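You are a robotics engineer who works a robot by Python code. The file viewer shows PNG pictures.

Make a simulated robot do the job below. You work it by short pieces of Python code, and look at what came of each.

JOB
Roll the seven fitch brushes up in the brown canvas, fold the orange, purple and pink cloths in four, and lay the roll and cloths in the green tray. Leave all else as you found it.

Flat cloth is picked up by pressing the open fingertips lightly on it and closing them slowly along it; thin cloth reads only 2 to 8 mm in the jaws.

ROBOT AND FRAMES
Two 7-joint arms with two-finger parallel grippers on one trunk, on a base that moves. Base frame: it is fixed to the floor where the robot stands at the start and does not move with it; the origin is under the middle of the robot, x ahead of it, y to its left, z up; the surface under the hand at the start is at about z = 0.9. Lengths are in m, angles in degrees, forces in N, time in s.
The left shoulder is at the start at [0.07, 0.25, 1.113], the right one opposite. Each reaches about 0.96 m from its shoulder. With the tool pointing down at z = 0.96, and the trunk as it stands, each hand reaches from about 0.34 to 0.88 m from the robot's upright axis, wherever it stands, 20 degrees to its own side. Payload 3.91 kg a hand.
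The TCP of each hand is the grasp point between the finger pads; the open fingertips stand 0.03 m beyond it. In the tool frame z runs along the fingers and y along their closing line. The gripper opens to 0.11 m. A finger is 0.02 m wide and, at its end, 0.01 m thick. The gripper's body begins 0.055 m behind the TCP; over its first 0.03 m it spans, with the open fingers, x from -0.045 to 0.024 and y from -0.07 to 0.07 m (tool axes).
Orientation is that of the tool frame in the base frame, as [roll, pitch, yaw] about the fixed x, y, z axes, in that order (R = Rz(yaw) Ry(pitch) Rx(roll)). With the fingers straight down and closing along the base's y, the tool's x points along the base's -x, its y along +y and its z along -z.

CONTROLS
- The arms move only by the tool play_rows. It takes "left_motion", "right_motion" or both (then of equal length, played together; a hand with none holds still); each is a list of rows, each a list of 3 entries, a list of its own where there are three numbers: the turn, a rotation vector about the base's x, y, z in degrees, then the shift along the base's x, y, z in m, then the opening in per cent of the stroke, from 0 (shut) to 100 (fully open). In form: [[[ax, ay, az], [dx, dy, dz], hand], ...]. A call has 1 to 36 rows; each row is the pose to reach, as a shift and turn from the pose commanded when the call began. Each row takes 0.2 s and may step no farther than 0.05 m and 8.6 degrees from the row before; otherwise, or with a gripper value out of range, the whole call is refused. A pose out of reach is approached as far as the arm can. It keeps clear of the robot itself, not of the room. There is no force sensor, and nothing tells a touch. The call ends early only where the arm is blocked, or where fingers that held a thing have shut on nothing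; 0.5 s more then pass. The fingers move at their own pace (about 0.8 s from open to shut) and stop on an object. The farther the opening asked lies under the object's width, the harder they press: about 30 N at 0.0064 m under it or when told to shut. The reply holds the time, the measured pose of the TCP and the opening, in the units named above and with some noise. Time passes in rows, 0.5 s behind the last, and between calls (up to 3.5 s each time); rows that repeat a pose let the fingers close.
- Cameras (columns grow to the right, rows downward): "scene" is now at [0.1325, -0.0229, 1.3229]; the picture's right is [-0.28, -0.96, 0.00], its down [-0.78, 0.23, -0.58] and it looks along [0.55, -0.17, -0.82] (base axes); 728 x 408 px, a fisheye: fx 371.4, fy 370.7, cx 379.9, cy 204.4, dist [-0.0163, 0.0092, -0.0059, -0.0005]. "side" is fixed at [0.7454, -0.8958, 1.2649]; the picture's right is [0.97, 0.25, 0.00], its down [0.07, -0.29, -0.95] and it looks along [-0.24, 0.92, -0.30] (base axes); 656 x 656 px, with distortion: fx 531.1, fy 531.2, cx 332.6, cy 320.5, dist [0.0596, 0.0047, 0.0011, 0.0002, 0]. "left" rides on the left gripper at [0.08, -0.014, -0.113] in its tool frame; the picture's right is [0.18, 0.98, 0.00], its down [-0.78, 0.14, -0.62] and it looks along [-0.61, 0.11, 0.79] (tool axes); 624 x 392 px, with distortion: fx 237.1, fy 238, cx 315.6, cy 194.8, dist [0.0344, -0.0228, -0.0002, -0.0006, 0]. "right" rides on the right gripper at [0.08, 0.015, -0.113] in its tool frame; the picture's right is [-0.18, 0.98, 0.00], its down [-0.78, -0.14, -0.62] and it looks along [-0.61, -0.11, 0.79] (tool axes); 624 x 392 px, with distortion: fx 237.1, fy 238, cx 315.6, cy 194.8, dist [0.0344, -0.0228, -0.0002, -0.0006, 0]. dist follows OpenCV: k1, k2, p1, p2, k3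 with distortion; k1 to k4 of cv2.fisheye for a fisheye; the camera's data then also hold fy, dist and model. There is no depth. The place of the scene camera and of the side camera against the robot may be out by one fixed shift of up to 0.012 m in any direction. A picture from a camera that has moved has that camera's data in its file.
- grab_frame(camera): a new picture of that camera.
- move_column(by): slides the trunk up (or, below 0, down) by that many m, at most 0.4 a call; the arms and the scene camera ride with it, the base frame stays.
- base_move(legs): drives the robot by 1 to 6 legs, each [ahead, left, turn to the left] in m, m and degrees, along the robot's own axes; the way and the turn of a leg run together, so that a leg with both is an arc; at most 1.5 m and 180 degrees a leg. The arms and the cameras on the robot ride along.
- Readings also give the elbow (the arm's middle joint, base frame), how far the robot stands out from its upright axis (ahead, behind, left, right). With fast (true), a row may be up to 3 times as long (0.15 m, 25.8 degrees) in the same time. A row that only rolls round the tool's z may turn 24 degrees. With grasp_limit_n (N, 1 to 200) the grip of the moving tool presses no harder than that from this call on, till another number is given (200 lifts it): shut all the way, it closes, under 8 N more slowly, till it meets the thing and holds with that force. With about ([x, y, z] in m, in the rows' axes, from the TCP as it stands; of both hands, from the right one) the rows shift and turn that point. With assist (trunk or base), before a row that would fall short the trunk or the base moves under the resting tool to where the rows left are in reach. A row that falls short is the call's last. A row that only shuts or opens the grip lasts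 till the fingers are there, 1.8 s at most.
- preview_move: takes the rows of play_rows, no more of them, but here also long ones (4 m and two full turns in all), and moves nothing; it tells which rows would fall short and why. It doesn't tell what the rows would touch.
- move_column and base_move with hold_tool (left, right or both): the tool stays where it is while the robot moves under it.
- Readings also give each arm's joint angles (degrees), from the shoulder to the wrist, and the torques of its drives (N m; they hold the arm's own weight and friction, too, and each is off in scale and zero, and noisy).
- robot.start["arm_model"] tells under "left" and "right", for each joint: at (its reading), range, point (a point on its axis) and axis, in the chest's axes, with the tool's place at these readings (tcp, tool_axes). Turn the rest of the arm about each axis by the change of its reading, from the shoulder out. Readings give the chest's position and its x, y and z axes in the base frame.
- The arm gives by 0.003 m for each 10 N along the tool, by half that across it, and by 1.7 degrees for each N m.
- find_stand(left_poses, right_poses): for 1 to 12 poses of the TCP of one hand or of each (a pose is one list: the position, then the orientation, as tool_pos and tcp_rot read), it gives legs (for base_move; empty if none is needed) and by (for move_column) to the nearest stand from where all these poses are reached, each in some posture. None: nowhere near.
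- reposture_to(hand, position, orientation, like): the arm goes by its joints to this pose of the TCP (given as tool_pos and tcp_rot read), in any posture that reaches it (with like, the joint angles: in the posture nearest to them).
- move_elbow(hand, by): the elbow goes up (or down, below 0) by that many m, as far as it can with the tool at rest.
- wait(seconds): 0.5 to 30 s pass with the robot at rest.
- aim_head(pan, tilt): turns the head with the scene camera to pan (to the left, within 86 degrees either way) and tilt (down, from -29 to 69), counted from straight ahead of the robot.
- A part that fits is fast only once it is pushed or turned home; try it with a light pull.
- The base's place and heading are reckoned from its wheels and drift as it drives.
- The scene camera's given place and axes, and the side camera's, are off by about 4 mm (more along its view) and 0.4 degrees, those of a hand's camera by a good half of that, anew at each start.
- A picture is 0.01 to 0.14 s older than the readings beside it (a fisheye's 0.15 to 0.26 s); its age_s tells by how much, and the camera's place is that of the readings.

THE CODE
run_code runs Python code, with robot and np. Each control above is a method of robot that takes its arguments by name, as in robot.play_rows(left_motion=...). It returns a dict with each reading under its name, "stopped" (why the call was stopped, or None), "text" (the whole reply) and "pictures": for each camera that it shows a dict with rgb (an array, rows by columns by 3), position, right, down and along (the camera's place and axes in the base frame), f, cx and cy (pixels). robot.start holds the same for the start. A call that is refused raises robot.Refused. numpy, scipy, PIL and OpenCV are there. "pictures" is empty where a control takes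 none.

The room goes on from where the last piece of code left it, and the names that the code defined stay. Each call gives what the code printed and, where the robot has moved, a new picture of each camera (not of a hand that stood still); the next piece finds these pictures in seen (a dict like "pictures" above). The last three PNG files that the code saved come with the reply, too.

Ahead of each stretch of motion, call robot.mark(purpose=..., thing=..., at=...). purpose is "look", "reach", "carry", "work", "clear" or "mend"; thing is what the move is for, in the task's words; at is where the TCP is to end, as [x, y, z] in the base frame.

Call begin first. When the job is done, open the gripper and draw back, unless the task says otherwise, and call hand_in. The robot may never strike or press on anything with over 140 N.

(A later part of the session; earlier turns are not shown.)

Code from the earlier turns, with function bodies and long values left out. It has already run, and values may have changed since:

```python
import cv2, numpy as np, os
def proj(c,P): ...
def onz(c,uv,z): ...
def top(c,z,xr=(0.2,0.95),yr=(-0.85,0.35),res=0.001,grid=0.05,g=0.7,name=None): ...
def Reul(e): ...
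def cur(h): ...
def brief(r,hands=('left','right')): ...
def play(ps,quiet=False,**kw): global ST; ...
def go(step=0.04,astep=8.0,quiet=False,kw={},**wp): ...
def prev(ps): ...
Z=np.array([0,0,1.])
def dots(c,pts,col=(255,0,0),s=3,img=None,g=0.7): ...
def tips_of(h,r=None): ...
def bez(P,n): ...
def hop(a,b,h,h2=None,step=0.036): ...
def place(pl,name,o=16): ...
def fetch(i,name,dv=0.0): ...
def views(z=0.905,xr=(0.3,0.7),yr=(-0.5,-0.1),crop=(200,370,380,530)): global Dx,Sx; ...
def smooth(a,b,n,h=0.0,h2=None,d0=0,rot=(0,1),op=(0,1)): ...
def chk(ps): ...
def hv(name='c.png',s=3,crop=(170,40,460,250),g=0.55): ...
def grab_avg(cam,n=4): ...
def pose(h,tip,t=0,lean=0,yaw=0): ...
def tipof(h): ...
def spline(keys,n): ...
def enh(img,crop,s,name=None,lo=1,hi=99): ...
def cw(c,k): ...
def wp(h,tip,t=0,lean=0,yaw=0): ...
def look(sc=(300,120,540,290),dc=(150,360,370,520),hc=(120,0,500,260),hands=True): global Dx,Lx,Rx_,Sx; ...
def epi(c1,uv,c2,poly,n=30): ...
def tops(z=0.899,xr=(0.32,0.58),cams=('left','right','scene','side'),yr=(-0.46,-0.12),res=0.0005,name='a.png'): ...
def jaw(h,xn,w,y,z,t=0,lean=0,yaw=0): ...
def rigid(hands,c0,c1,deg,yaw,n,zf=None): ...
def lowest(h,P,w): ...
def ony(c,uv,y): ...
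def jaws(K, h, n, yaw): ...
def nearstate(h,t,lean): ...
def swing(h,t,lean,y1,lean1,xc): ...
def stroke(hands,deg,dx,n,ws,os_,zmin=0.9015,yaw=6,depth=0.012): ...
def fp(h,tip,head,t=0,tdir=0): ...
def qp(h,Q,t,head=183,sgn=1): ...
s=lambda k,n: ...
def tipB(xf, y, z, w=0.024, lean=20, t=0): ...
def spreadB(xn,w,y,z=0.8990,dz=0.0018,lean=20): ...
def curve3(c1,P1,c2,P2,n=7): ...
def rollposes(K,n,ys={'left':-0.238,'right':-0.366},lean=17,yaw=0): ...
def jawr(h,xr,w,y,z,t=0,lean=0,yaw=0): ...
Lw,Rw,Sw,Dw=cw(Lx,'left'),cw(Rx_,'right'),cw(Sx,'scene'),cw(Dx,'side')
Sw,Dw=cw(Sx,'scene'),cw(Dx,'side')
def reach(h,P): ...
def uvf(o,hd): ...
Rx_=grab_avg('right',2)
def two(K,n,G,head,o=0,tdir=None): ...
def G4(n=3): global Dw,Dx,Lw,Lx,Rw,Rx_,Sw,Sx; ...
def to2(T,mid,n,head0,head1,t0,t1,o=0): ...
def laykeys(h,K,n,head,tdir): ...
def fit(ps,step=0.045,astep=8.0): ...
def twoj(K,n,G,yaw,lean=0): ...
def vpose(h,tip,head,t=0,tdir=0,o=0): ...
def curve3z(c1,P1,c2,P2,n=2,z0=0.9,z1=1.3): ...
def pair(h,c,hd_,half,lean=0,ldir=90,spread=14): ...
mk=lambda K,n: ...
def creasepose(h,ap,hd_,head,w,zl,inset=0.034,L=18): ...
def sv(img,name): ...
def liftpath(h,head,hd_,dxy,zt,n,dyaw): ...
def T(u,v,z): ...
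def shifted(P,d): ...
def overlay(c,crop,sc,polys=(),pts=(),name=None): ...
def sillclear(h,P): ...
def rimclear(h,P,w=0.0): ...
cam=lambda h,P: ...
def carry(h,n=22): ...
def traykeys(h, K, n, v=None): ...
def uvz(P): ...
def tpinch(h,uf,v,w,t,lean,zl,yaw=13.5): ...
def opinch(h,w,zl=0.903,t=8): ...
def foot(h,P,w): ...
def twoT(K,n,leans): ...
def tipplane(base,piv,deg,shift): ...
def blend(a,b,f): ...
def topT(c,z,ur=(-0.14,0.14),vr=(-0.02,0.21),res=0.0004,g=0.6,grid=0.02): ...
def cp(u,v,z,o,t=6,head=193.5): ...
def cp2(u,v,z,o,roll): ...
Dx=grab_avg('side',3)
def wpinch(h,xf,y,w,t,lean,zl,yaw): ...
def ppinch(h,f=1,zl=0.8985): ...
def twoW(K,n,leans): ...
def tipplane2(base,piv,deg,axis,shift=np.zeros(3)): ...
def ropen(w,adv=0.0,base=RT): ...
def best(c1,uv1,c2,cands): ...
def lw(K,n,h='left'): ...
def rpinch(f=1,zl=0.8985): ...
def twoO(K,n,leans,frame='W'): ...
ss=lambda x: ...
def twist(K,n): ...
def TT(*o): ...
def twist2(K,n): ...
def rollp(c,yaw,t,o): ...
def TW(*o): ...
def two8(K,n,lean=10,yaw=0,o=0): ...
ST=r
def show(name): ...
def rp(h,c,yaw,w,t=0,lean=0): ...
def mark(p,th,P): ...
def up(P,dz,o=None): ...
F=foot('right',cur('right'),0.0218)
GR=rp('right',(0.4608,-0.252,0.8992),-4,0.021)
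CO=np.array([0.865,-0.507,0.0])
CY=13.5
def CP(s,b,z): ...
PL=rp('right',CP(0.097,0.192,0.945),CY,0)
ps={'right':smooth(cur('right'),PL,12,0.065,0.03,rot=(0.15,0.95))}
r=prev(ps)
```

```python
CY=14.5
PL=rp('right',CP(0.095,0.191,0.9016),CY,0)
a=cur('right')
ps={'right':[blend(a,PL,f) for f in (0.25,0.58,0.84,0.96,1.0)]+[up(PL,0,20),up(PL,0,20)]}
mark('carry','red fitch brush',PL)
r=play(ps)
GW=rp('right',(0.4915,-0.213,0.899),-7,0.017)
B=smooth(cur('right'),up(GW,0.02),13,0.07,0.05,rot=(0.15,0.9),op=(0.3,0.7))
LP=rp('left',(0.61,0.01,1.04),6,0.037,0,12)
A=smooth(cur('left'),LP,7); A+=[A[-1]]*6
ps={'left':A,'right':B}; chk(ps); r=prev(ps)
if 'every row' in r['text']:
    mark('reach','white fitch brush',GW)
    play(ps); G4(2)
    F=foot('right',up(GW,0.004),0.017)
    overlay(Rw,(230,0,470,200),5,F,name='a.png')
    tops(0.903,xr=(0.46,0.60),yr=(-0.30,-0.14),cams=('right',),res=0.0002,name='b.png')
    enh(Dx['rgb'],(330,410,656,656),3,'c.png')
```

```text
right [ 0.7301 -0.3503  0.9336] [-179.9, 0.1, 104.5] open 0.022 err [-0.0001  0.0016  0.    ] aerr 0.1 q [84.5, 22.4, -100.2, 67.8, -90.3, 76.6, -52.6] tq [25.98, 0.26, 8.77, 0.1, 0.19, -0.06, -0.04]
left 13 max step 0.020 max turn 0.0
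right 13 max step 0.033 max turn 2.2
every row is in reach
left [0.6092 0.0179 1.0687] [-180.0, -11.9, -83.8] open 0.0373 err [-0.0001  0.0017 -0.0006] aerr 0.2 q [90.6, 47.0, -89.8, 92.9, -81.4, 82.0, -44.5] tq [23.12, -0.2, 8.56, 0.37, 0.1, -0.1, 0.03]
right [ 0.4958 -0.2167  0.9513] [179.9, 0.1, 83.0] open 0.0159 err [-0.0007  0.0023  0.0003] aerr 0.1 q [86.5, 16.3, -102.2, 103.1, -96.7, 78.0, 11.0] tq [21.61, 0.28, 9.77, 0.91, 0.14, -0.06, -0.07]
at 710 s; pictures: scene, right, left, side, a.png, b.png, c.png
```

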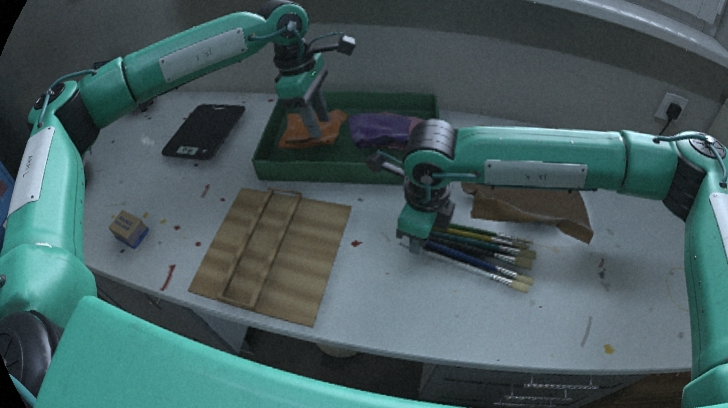

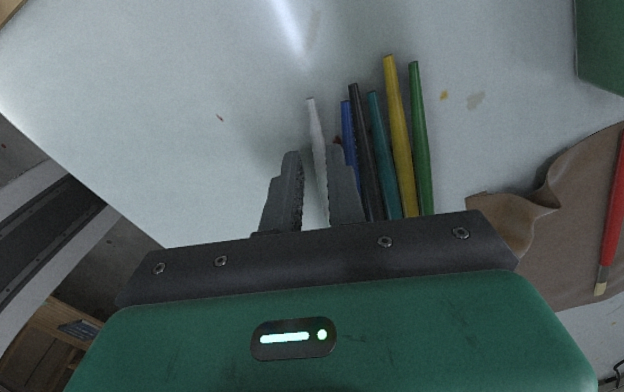

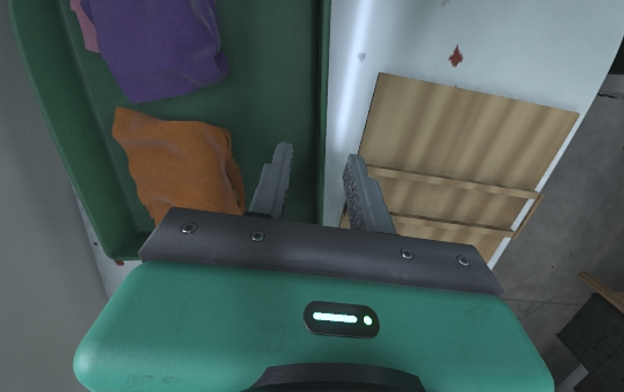

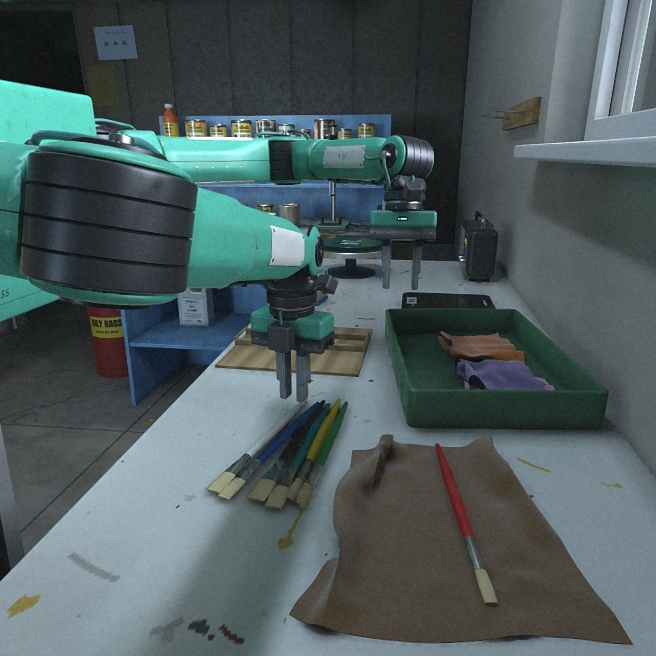

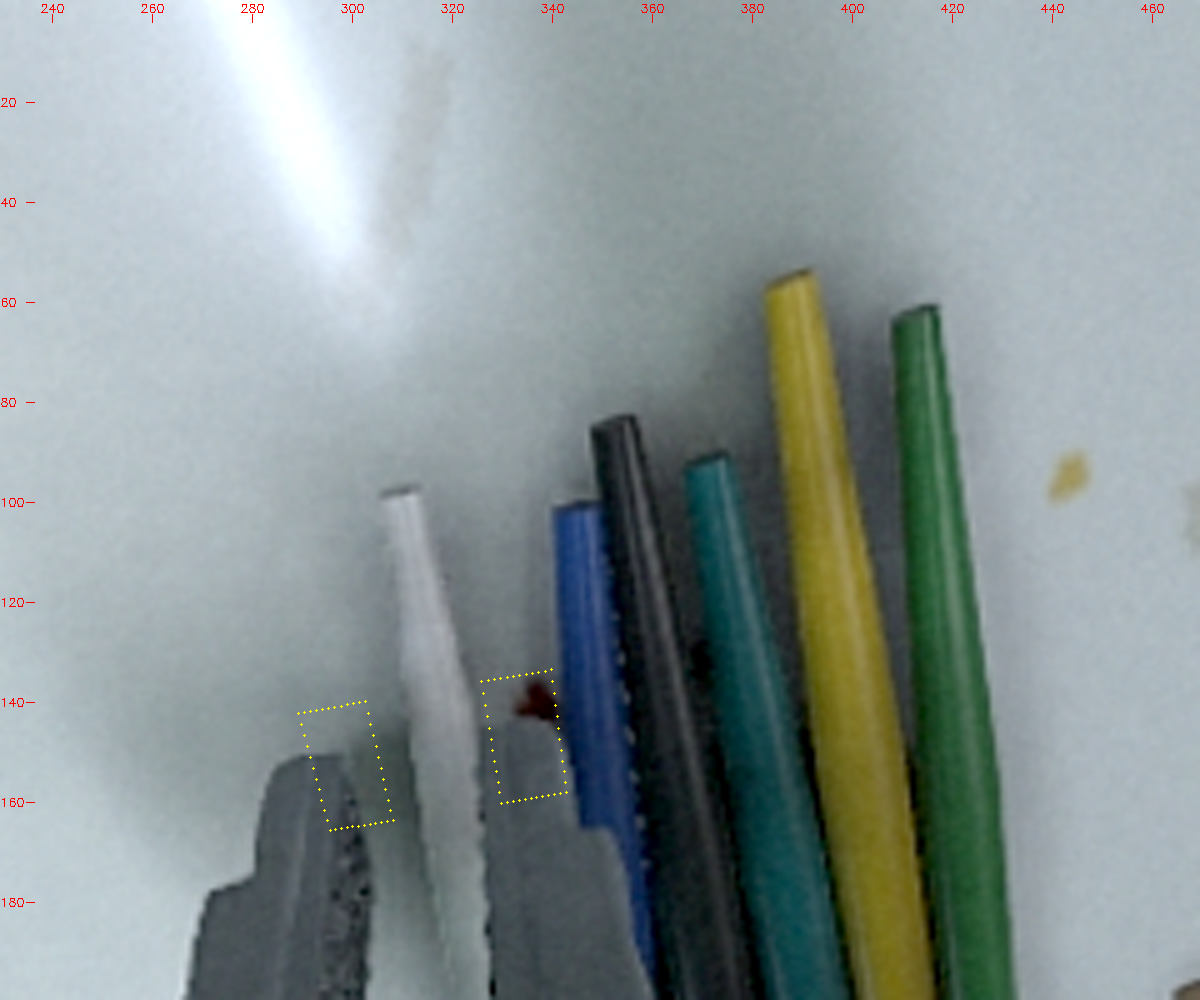

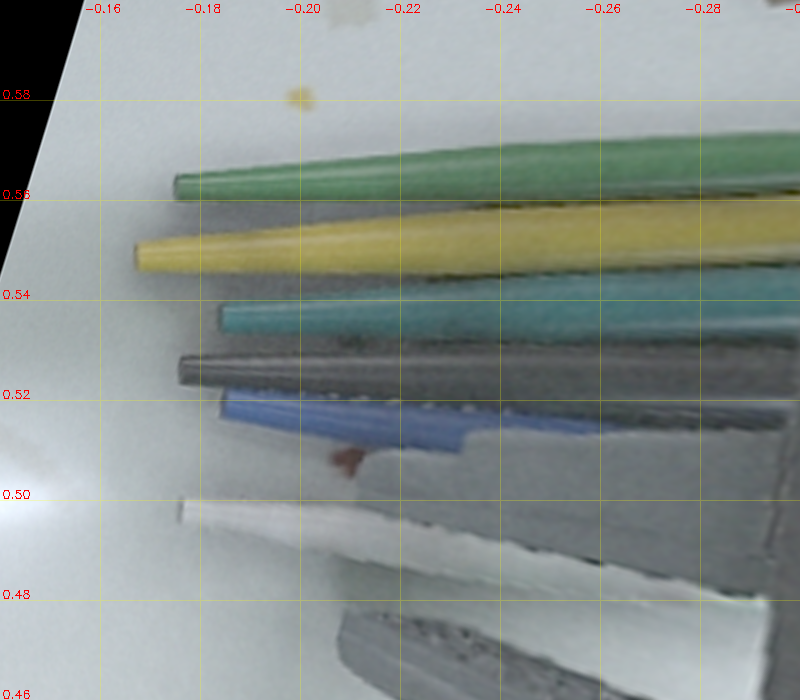

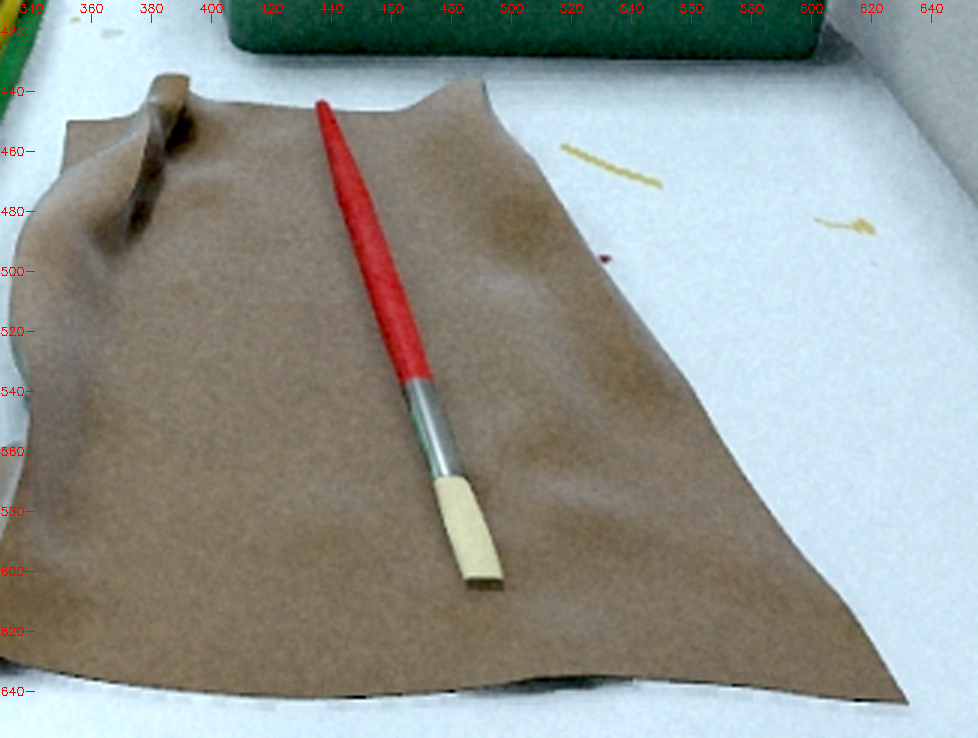

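```python
def rod(h,s,b,z,t,w=0.0,d=0.004,yaw=None):
    """pose so that the held rod's axis (d above the fingertips) is at canvas coords s,b and height z"""
    yaw=CY if yaw is None else yaw
    _,R=pose(h,[0,0,0],t,0,yaw)
    return rp(h,CP(s,b,z)+R[:,2]*d,yaw,w,t)
def grip(G,name,lo,hi,pre=(0.012,0.005,0.001)):
    mark('reach',name+' fitch brush',G)
    r=play({'right':[up(G,z) for z in pre]+[G]})
    assert r['right_tool_pos'][2]-G[0][2]<0.0025, 'finger rests on something'
    r=play({'right':[up(G,0,0),up(G,0,0)]})
    assert lo<r['right_opening']<hi, 'opening'
    return r
GW=rp('right',(0.4920,-0.213,0.8988),-7,0.016)
grip(GW,'white',0.005,0.012)
PL=rod('right',0.1085,0.241,0.9115,18)
ps={'right':smooth(cur('right'),up(PL,0.012),12,0.07,0.055,rot=(0.15,0.95))}
chk(ps); r=prev(ps); print([(round(float(p[0][0]),3),round(float(p[0][2]-0.032),3)) for p in ps['right']])
if 'every row' in r['text']:
    mark('carry','white fitch brush',PL)
    play(ps); G4(2)
    enh(Rx_['rgb'],(200,0,440,200),4,'a.png')
    enh(Dx['rgb'],(330,380,656,656),3,'c.png')
```

```text
right [ 0.4963 -0.2166  0.9313] [179.9, 0.1, 83.1] open 0.0159 err [-0.0007  0.0024  0.0005] aerr 0.2 q [84.9, 16.0, -103.3, 102.2, -98.4, 76.8, 10.8] tq [21.21, -0.35, 9.46, 0.82, 0.11, -0.1, 0.03]
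right [ 0.497  -0.2171  0.9315] [180.0, 0.2, 83.1] open 0.0095 err [0.     0.0019 0.0007] aerr 0.2 q [84.9, 16.0, -103.3, 102.0, -98.2, 76.9, 10.5] tq [21.81, 0.36, 9.82, 1.16, 0.2, -0.06, 0.0]
right 12 max step 0.031 max turn 2.9
every row is in reach
[(0.497, 0.913), (0.5, 0.932), (0.514, 0.95), (0.537, 0.96), (0.563, 0.965), (0.592, 0.967), (0.62, 0.967), (0.647, 0.966), (0.671, 0.961), (0.69, 0.951), (0.696, 0.933), (0.697, 0.918)]
right [ 0.6966 -0.3069  0.9501] [162.0, 0.0, 104.5] open 0.0095 err [-0.0002  0.002  -0.0001] aerr 0.0 q [87.6, 26.0, -103.8, 87.4, -107.7, 64.9, -31.0] tq [24.24, 0.53, 9.97, 0.41, 0.03, -0.2, -0.02]
at 715 s; pictures: scene, right, side, a.png, c.png
```

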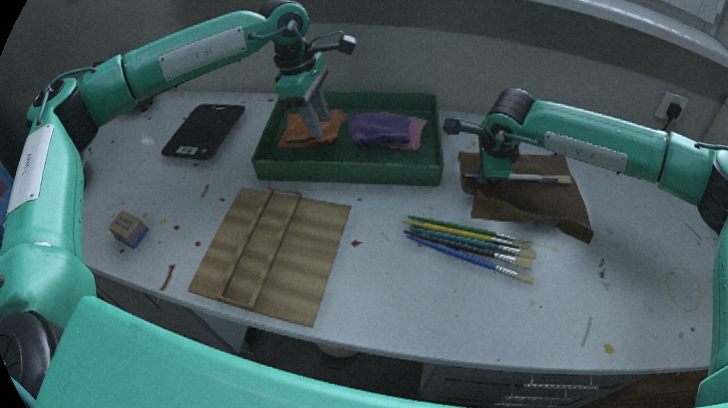

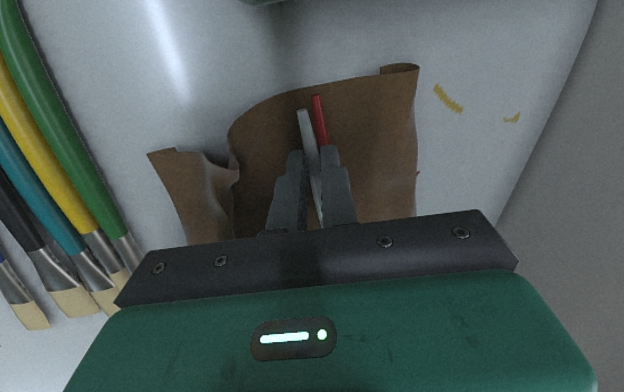

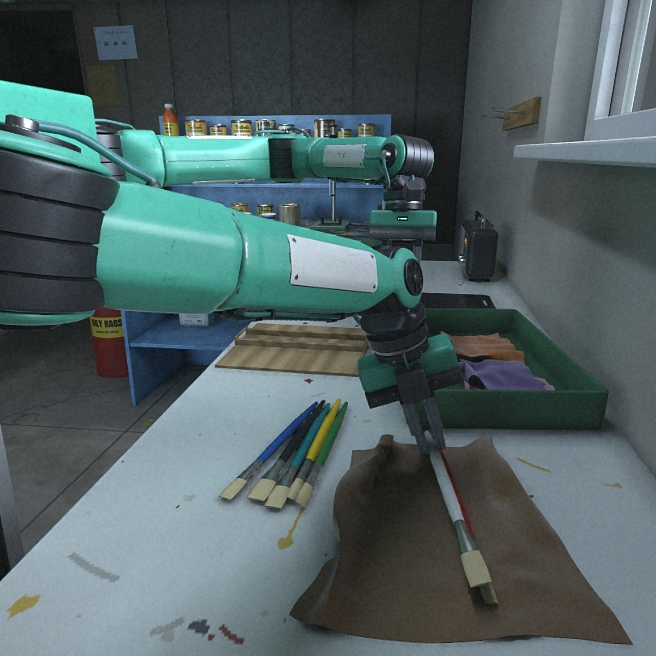

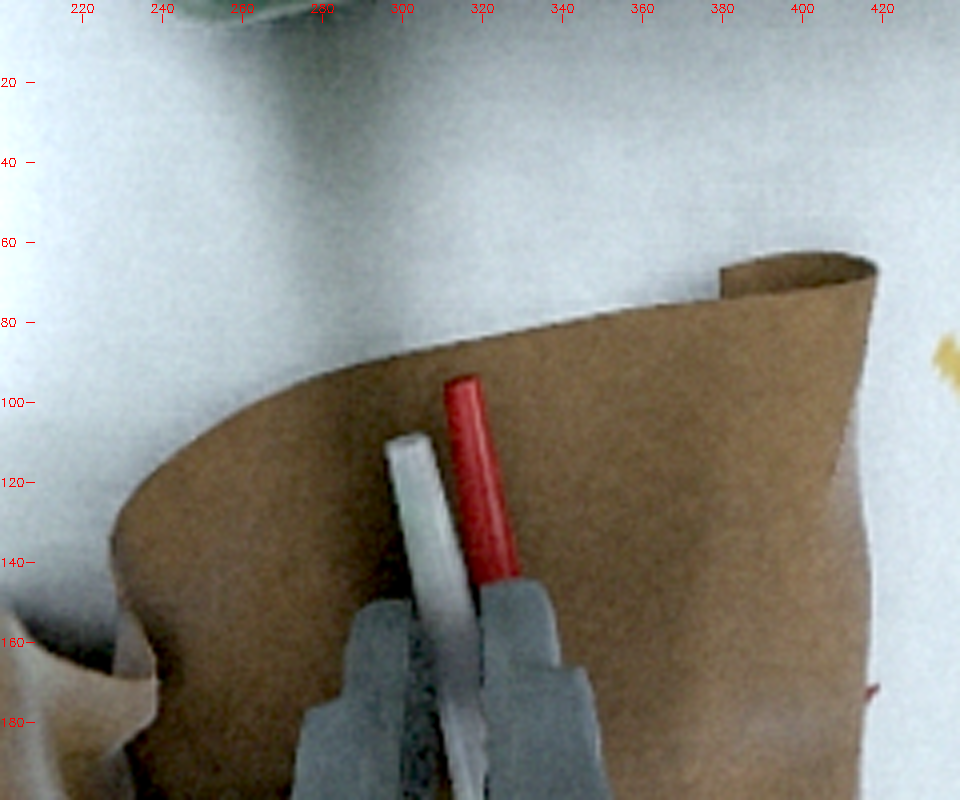

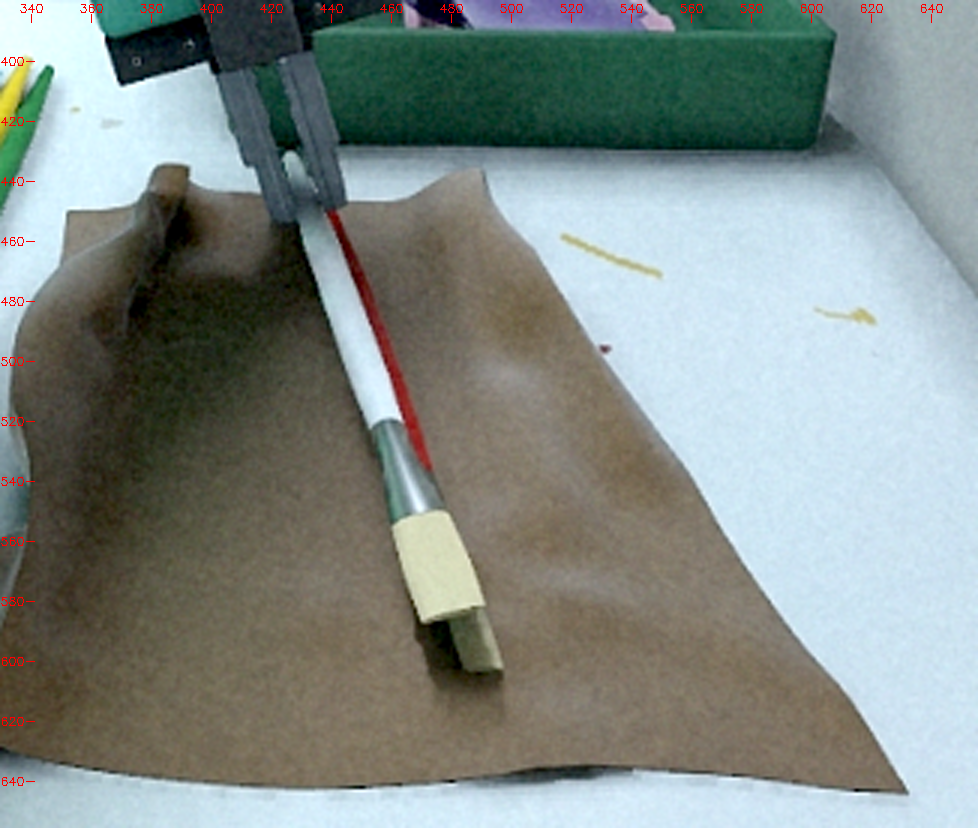

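```python
def sb(P):
    u,v=uvf(0,CY); d=np.array(P)-CO; return np.array([-d@u,d@v,P[2]]).round(4)
def atb(c,uv,b):
    a=c['position']; q=onz(c,np.array(uv,float),0.9); sa,sq=sb(a),sb(q); f=(b-sa[1])/(sq[1]-sa[1]); return sb(a+(q-a)*f)
for uv,z in [((490,602),0.904),((468,537),0.905),((437,445),0.905)]: print('red',sb(onz(Dw,np.array(uv,float),z)))
for uv,z in [((480.5,585),0.922),((458,520),0.923),((427,433),0.923)]: print('white',sb(onz(Dw,np.array(uv,float),z)))
print('red tip',sb(onz(Rw,np.array((315.5,95.)),0.905)),sb(onz(Rw,np.array((323.5,143.)),0.905)),'white tip',sb(onz(Rw,np.array((301.5,110.)),0.9235)))
for uv,z in [((380,67),0.899),((400,63),0.899),((419,67),0.908),((410,71),0.915),((380,74),0.908),((340,80),0.9),((300,88),0.9),((280,93),0.9),((250,108),0.9),((230,130),0.9)]: print(uv,sb(onz(Rw,np.array(uv,float),z)))
```

```text
red [0.1014 0.0207 0.904 ]
red [0.1004 0.0966 0.905 ]
red [0.0976 0.2666 0.905 ]
white [0.1108 0.0194 0.922 ]
white [0.1108 0.0981 0.923 ]
white [0.1116 0.265  0.923 ]
red tip [0.0955 0.279  0.905 ] [0.0957 0.2451 0.905 ] white tip [0.1103 0.2784 0.9235]
(380, 67) [0.0458 0.2831 0.899 ]
(400, 63) [0.0305 0.282  0.899 ]
(419, 67) [0.0218 0.2785 0.908 ]
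(410, 71) [0.0336 0.2797 0.915 ]
(380, 74) [0.051  0.2812 0.908 ]
(340, 80) [0.0759 0.2824 0.9   ]
(300, 88) [0.1035 0.2843 0.9   ]
(280, 93) [0.1169 0.2846 0.9   ]
(250, 108) [0.1378 0.2808 0.9   ]
(230, 130) [0.1545 0.2712 0.9   ]
at 715 s; pictures: none, as the robot has not moved
```

```python
def lay(PL,name,o):
    a=cur('right'); mark('carry',name+' fitch brush',PL)
    return play({'right':[blend(a,PL,f) for f in (0.5,0.87,1.0)]+[up(PL,0,o),up(PL,0,o)]})
def goto(G,name,dz=0.02,n=12,h=0.07,h2=0.05):
    ps={'right':smooth(cur('right'),up(G,dz),n,h,h2,rot=(0.15,0.9),op=(0.3,0.7))}; chk(ps); r=prev(ps)
    assert 'every row' in r['text']
    mark('reach',name+' fitch brush',G); return play(ps)
PL=rod('right',0.1075,0.239,0.9115,18,yaw=13.4)
lay(PL,'white',14.5)
enh(grab_avg('side',2)['rgb'],(330,380,656,656),3,'c.png')
GB=rp('right',(0.4960,-0.325,0.8992),-8.5,0.019)
goto(GB,'blue'); G4(2)
overlay(Rw,(230,0,470,200),4,foot('right',up(GB,0.004),0.019),name='a.png')
enh(Dx['rgb'],(330,410,656,656),3,'b.png')
```

```text
right [ 0.698  -0.3091  0.939 ] [162.1, 0.1, 103.5] open 0.0155 err [-0.0003  0.0013  0.0008] aerr 0.2 q [86.7, 25.8, -104.1, 86.6, -108.4, 64.4, -30.2] tq [24.32, 0.63, 10.26, 0.46, -0.19, -0.34, -0.01]
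right 12 max step 0.029 max turn 3.1
every row is in reach
right [ 0.5001 -0.33    0.9516] [179.8, 0.2, 81.6] open 0.0185 err [-0.0009  0.001   0.0004] aerr 0.3 q [87.4, 32.5, -104.0, 113.8, -98.8, 77.0, 7.1] tq [19.92, 0.37, 9.43, 0.66, 0.06, -0.17, -0.04]
at 719 s; pictures: scene, right, side, c.png, a.png, b.png
```

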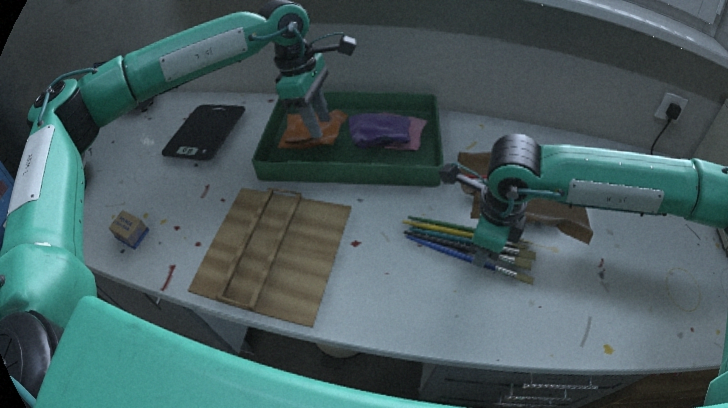

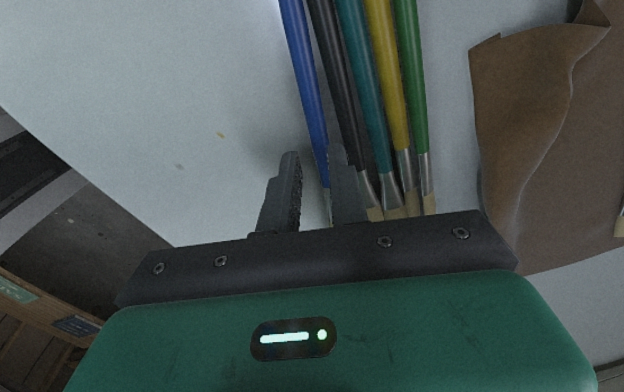

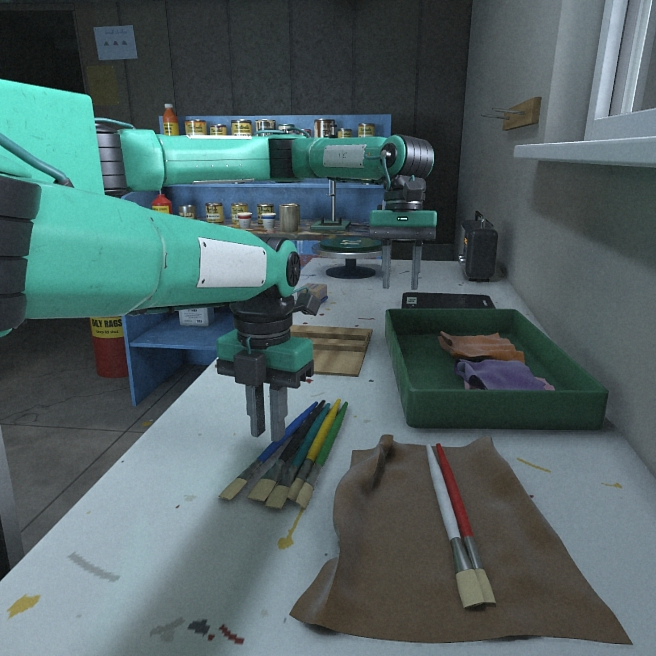

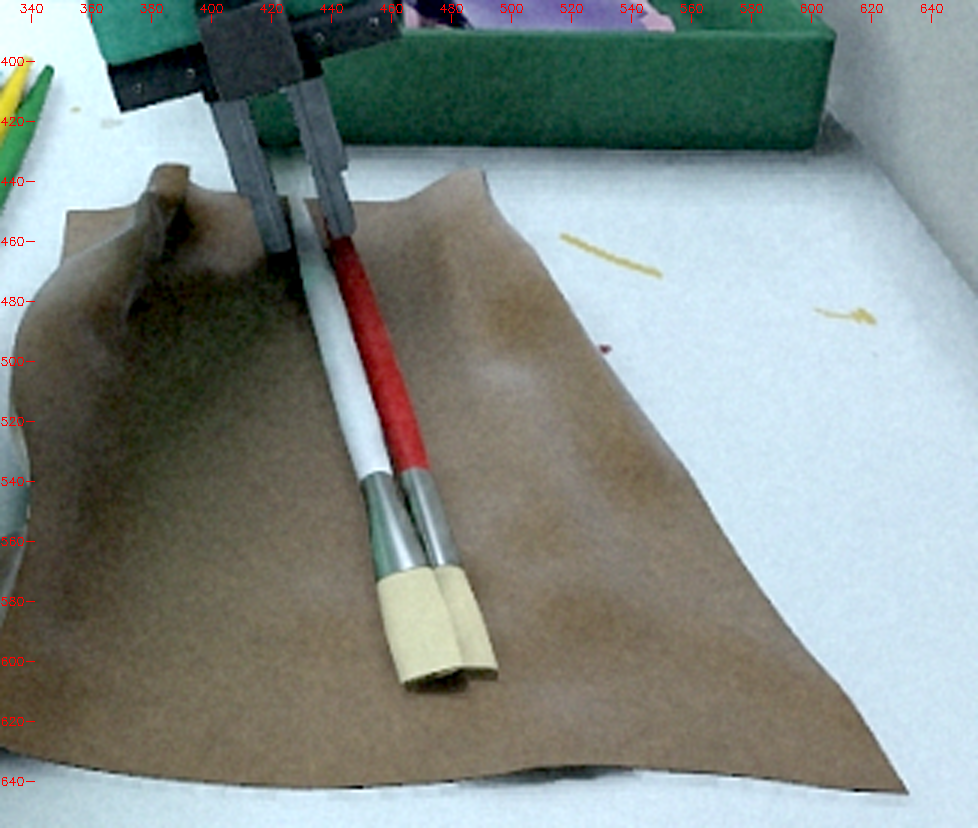

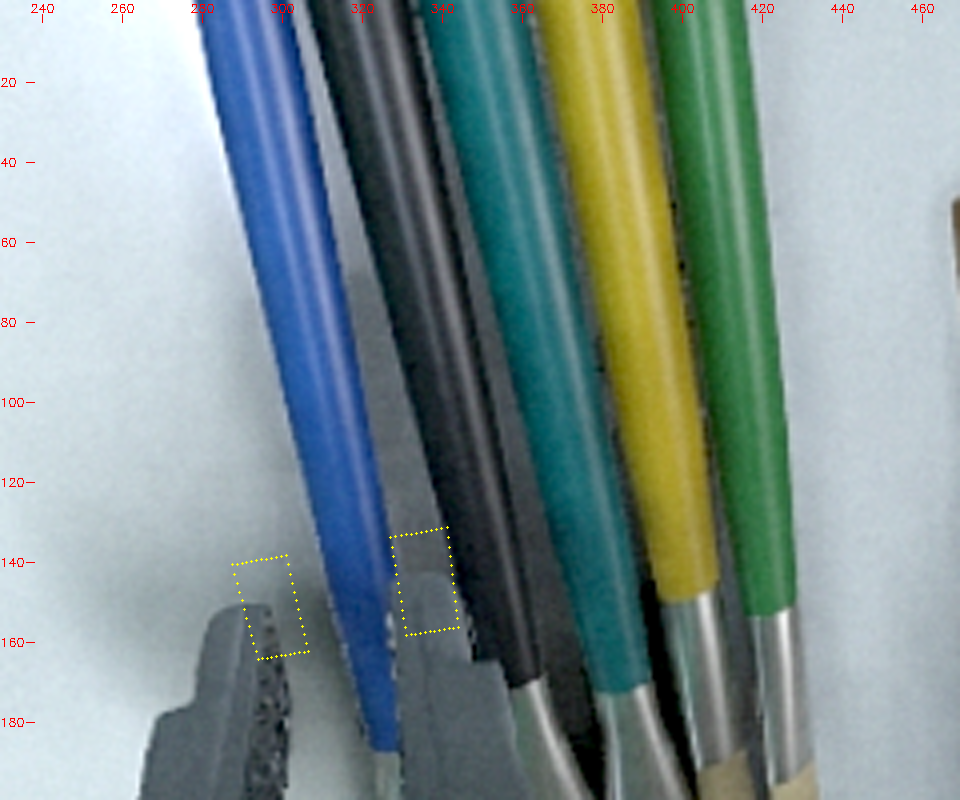

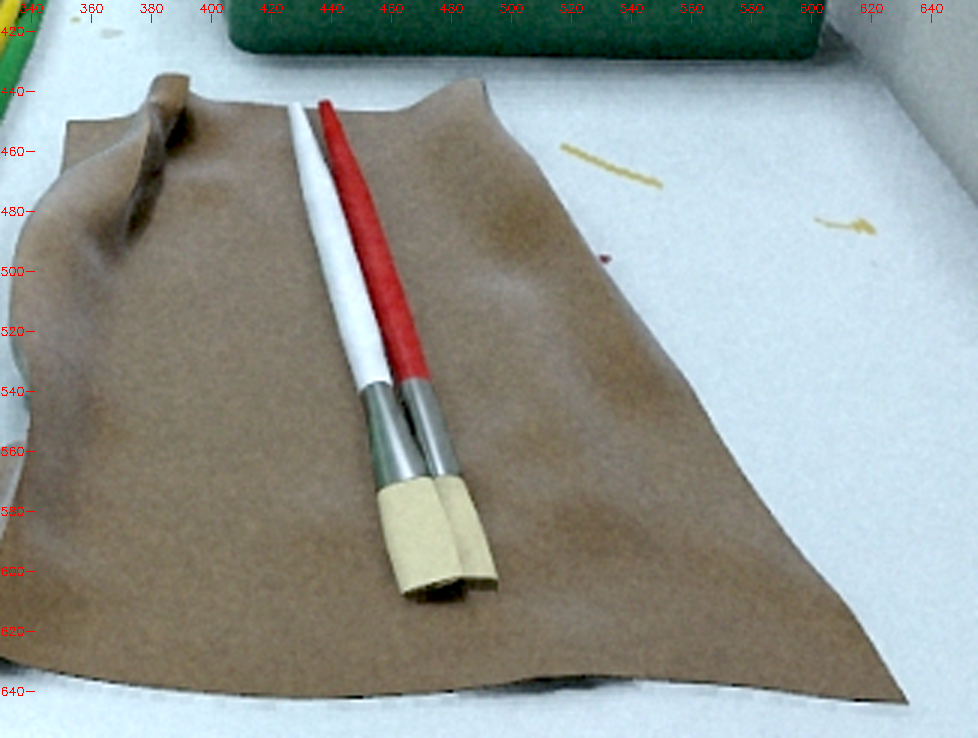

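```python
for uv,z in [((473,604),0.905),((455,539),0.905),((428,446),0.905)]: print('white',sb(onz(Dw,np.array(uv,float),z)))
GB=rp('right',(0.4950,-0.331,0.8992),-8.5,0.018)
grip(GB,'blue',0.007,0.014)
def carry(PL,name,dz=0.012,n=11):
    ps={'right':smooth(cur('right'),up(PL,dz),n,0.075,0.055,rot=(0.15,0.95))}; chk(ps); r=prev(ps)
    assert 'every row' in r['text']
    mark('carry',name+' fitch brush',PL); r=play(ps); G4(2)
    enh(Rx_['rgb'],(200,0,440,200),4,'a.png'); enh(Dx['rgb'],(330,380,656,656),3,'c.png'); return r
PL=rod('right',0.1240,0.130,0.912,18,yaw=12.6)
carry(PL,'blue')
```

```text
white [0.1164 0.0174 0.905 ]
white [0.1137 0.0937 0.905 ]
white [0.1096 0.264  0.905 ]
right [ 0.5003 -0.3353  0.9364] [179.3, 0.0, 81.6] open 0.0186 err [0.0003 0.0017 0.0052] aerr 0.7 q [86.0, 33.1, -104.9, 113.6, -101.0, 75.9, 6.9] tq [14.31, -0.92, 5.94, 0.97, 0.26, -0.49, -0.03]
Traceback (most recent call last):
  File "code311", line 3, in <module>
    grip(GB,'blue',0.007,0.014)
    ~~~~^^^^^^^^^^^^^^^^^^^^^^^
  File "code308", line 9, in grip
    assert r['right_tool_pos'][2]-G[0][2]<0.0025, 'finger rests on something'
           ^^^^^^^^^^^^^^^^^^^^^^^^^^^^^^^^^^^^^
AssertionError: finger rests on something
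at 720 s; pictures: scene, right, side
```

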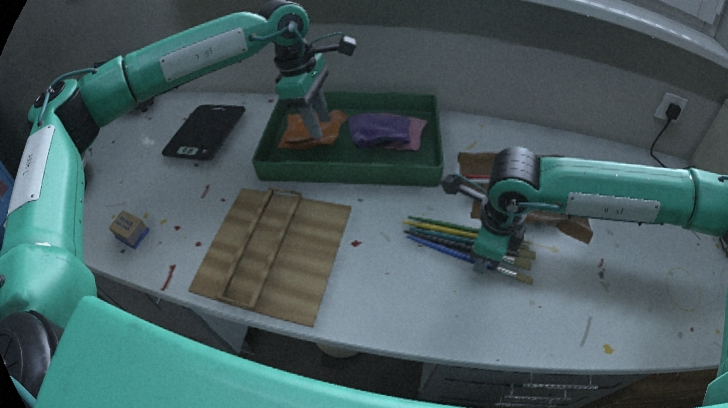

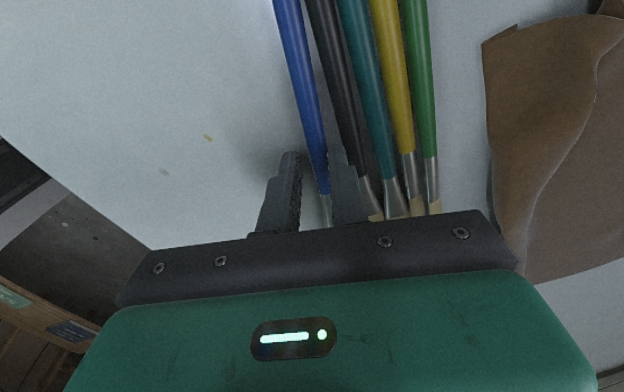

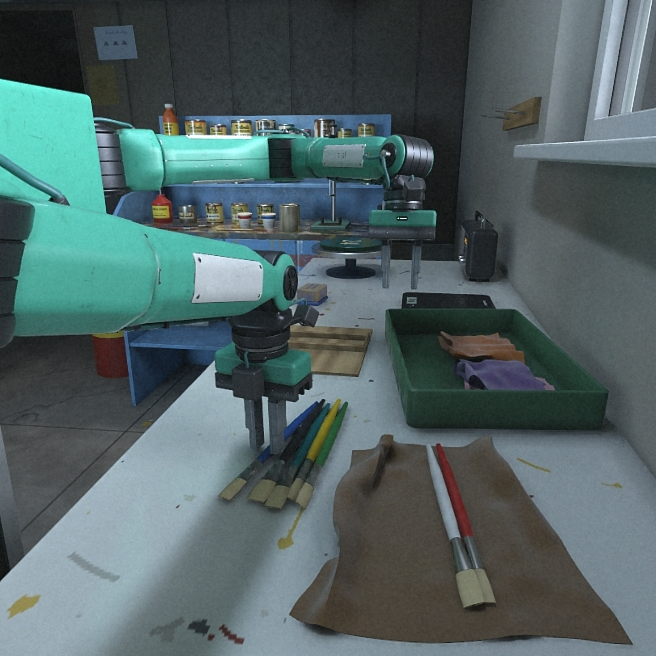

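```python
G4(3)
enh(Rx_['rgb'],(270,90,410,220),8,'a.png'); enh(Dx['rgb'],(210,400,360,520),7,'b.png')
print(proj(Rw,np.array(foot('right',(np.array(ST['right_tool_pos']),Reul(ST['right_tcp_rot']),0),0.0186)[1])).round(1))
```

```text
[[331.  169.4]
 [326.7 143.7]
 [341.9 141.1]
 [345.1 167.2]]
at 720 s; pictures: a.png, b.png
```

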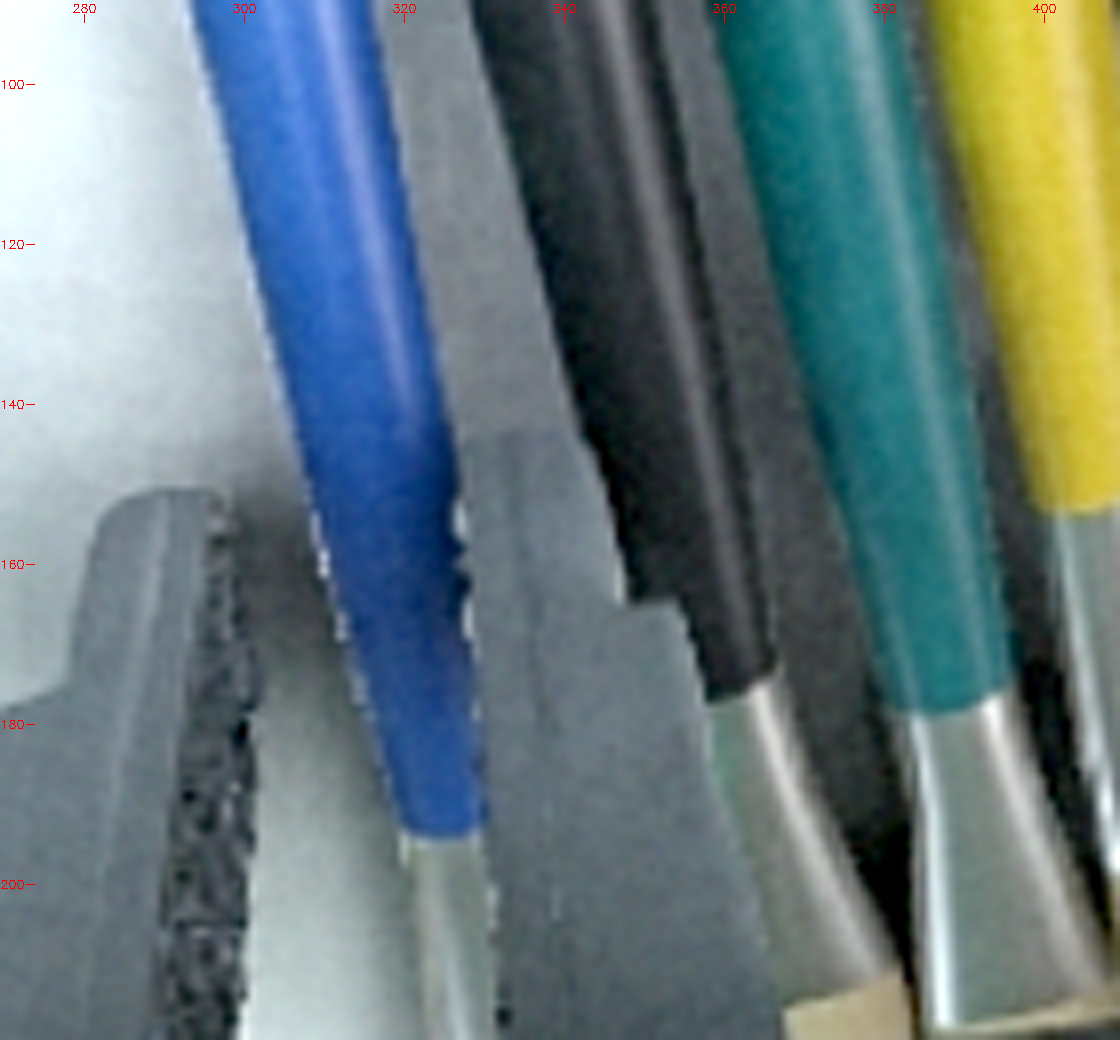

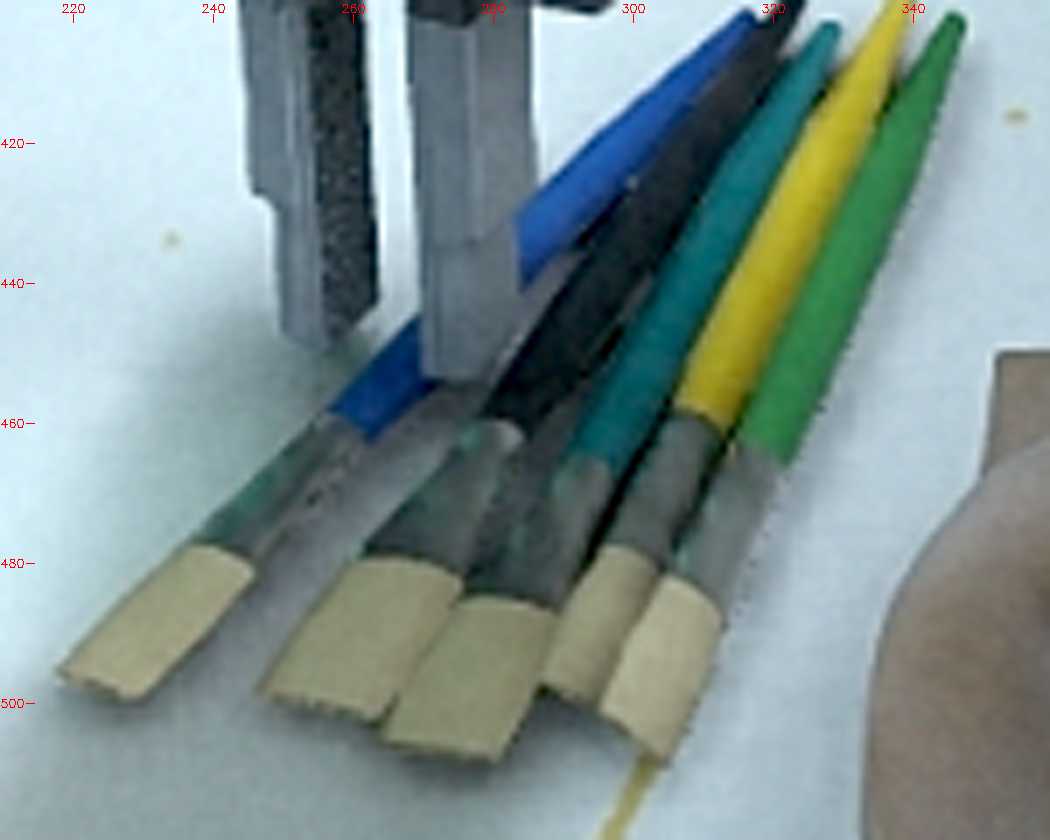

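```python
Pm=(np.array(ST['right_tool_pos']),Reul(ST['right_tcp_rot']),0)
F=foot('right',Pm,0.0186)
for f in F: print(np.array(f).round(4).tolist(),proj(Dw,np.array(f)).round(1).tolist())
overlay(Dw,(225,410,325,490),11,pts=np.vstack(F),name='a.png')
print('black ferrule',TW((Rw,(362,176)),(Dw,(281.5,461))),'teal',TW((Rw,(388,177)),(Dw,(293,465))),'blue',TW((Rw,(325,194)),(Dw,(260,460))),'yellow',TW((Rw,(405,153)),(Dw,(309.5,459))))
print('stain',TW((Rw,(208.5,137)),(Dw,(234,434))))
top(Rw,0.904,xr=(0.46,0.59),yr=(-0.41,-0.27),res=0.00016,grid=0.01,g=0.55,name='b.png');
```

```text
[[0.485, -0.3379, 0.9043], [0.4879, -0.3181, 0.9043], [0.478, -0.3166, 0.9042], [0.4751, -0.3364, 0.9042]] [[259.0, 448.7], [266.8, 441.2], [260.1, 439.8], [252.2, 447.2]]
[[0.5034, -0.3406, 0.9045], [0.5063, -0.3208, 0.9045], [0.5162, -0.3223, 0.9046], [0.5133, -0.3421, 0.9046]] [[271.9, 451.6], [279.4, 443.9], [286.3, 445.3], [278.9, 453.1]]
black ferrule (array([ 0.522, -0.355,  0.903]), [0.0009, 0.0009]) teal (array([ 0.54 , -0.361,  0.904]), [0.0012, 0.0012]) blue (array([ 0.494, -0.36 ,  0.904]), [0.0013, 0.0013]) yellow (array([ 0.554, -0.345,  0.904]), [0.0, 0.0])
stain (array([ 0.431, -0.295,  0.894]), [0.0, 0.0])
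at 720 s; pictures: a.png, b.png
```

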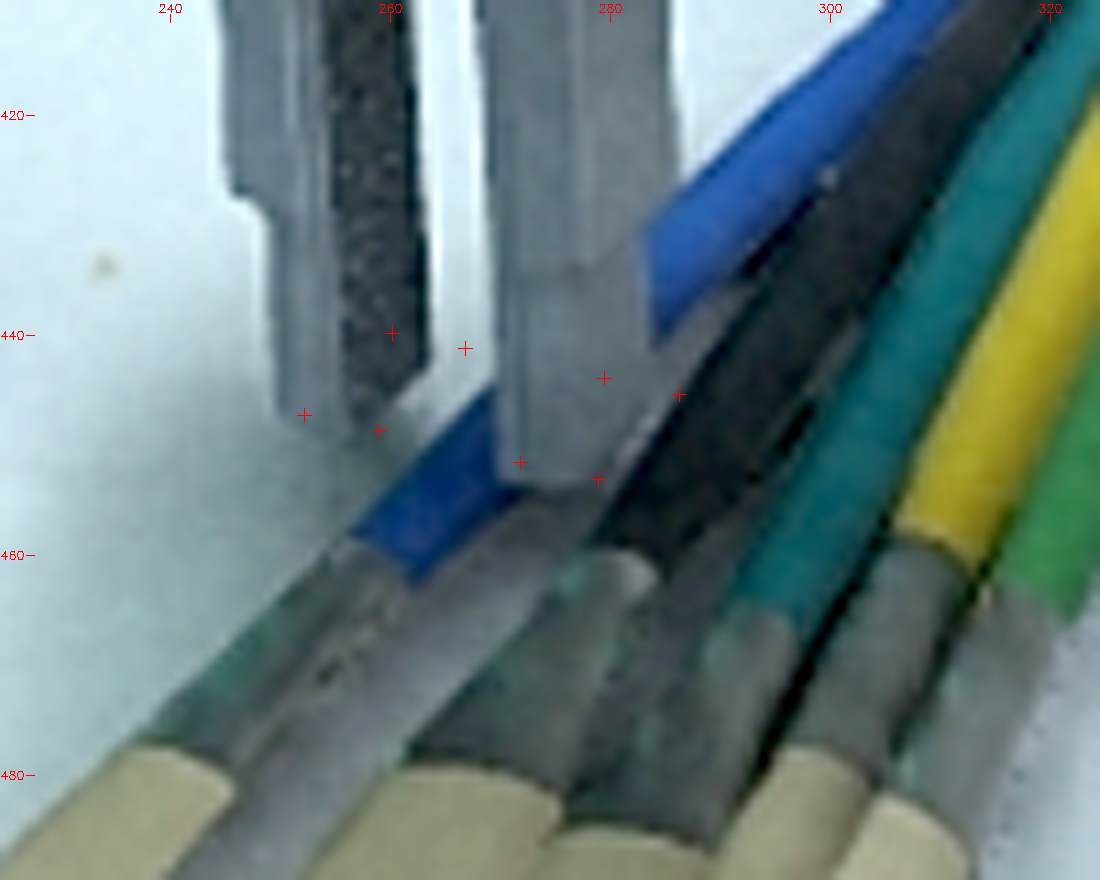

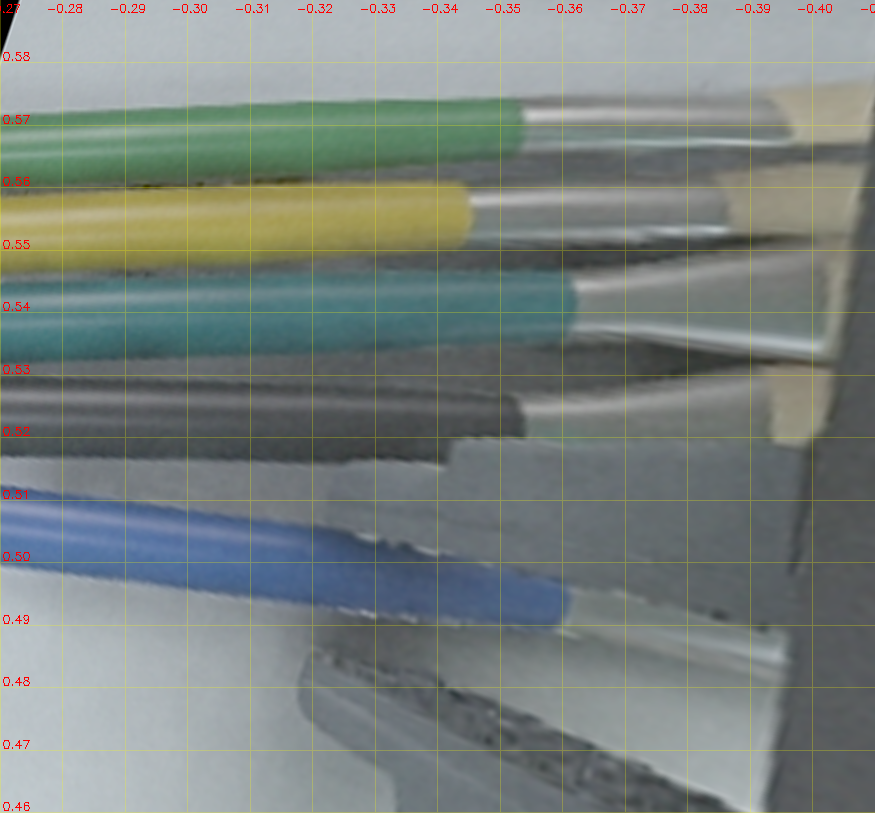

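```python
GB=rp('right',(0.4936,-0.3535,0.8988),-7,0.018)
a=cur('right')
mark('mend','blue fitch brush',GB)
P1=up(a,0.009); P2=up(blend(a,GB,0.6),0.010); P3=up(GB,0.006)
r=play({'right':[P1,P2,P3,up(GB,0.001),GB]})
assert r['right_tool_pos'][2]-GB[0][2]<0.0025
r=play({'right':[up(GB,0,0),up(GB,0,0)]})
G4(1); enh(Rx_['rgb'],(230,0,470,220),4,'a.png')
```

```text
right [ 0.4984 -0.3581  0.9321] [179.9, 0.3, 82.9] open 0.0185 err [-0.0002  0.0014  0.0013] aerr 0.3 q [86.4, 36.2, -106.2, 115.1, -101.1, 75.0, 4.0] tq [19.0, 0.33, 8.92, 1.32, 0.09, -0.19, -0.01]
right [ 0.4983 -0.3581  0.9318] [-179.9, 0.1, 82.9] open 0.0113 err [-0.0003  0.0014  0.001 ] aerr 0.2 q [86.3, 36.3, -106.1, 115.0, -100.8, 74.8, 3.7] tq [18.84, 0.69, 8.98, 1.57, 0.22, -0.18, -0.07]
at 722 s; pictures: scene, right, side, a.png
```

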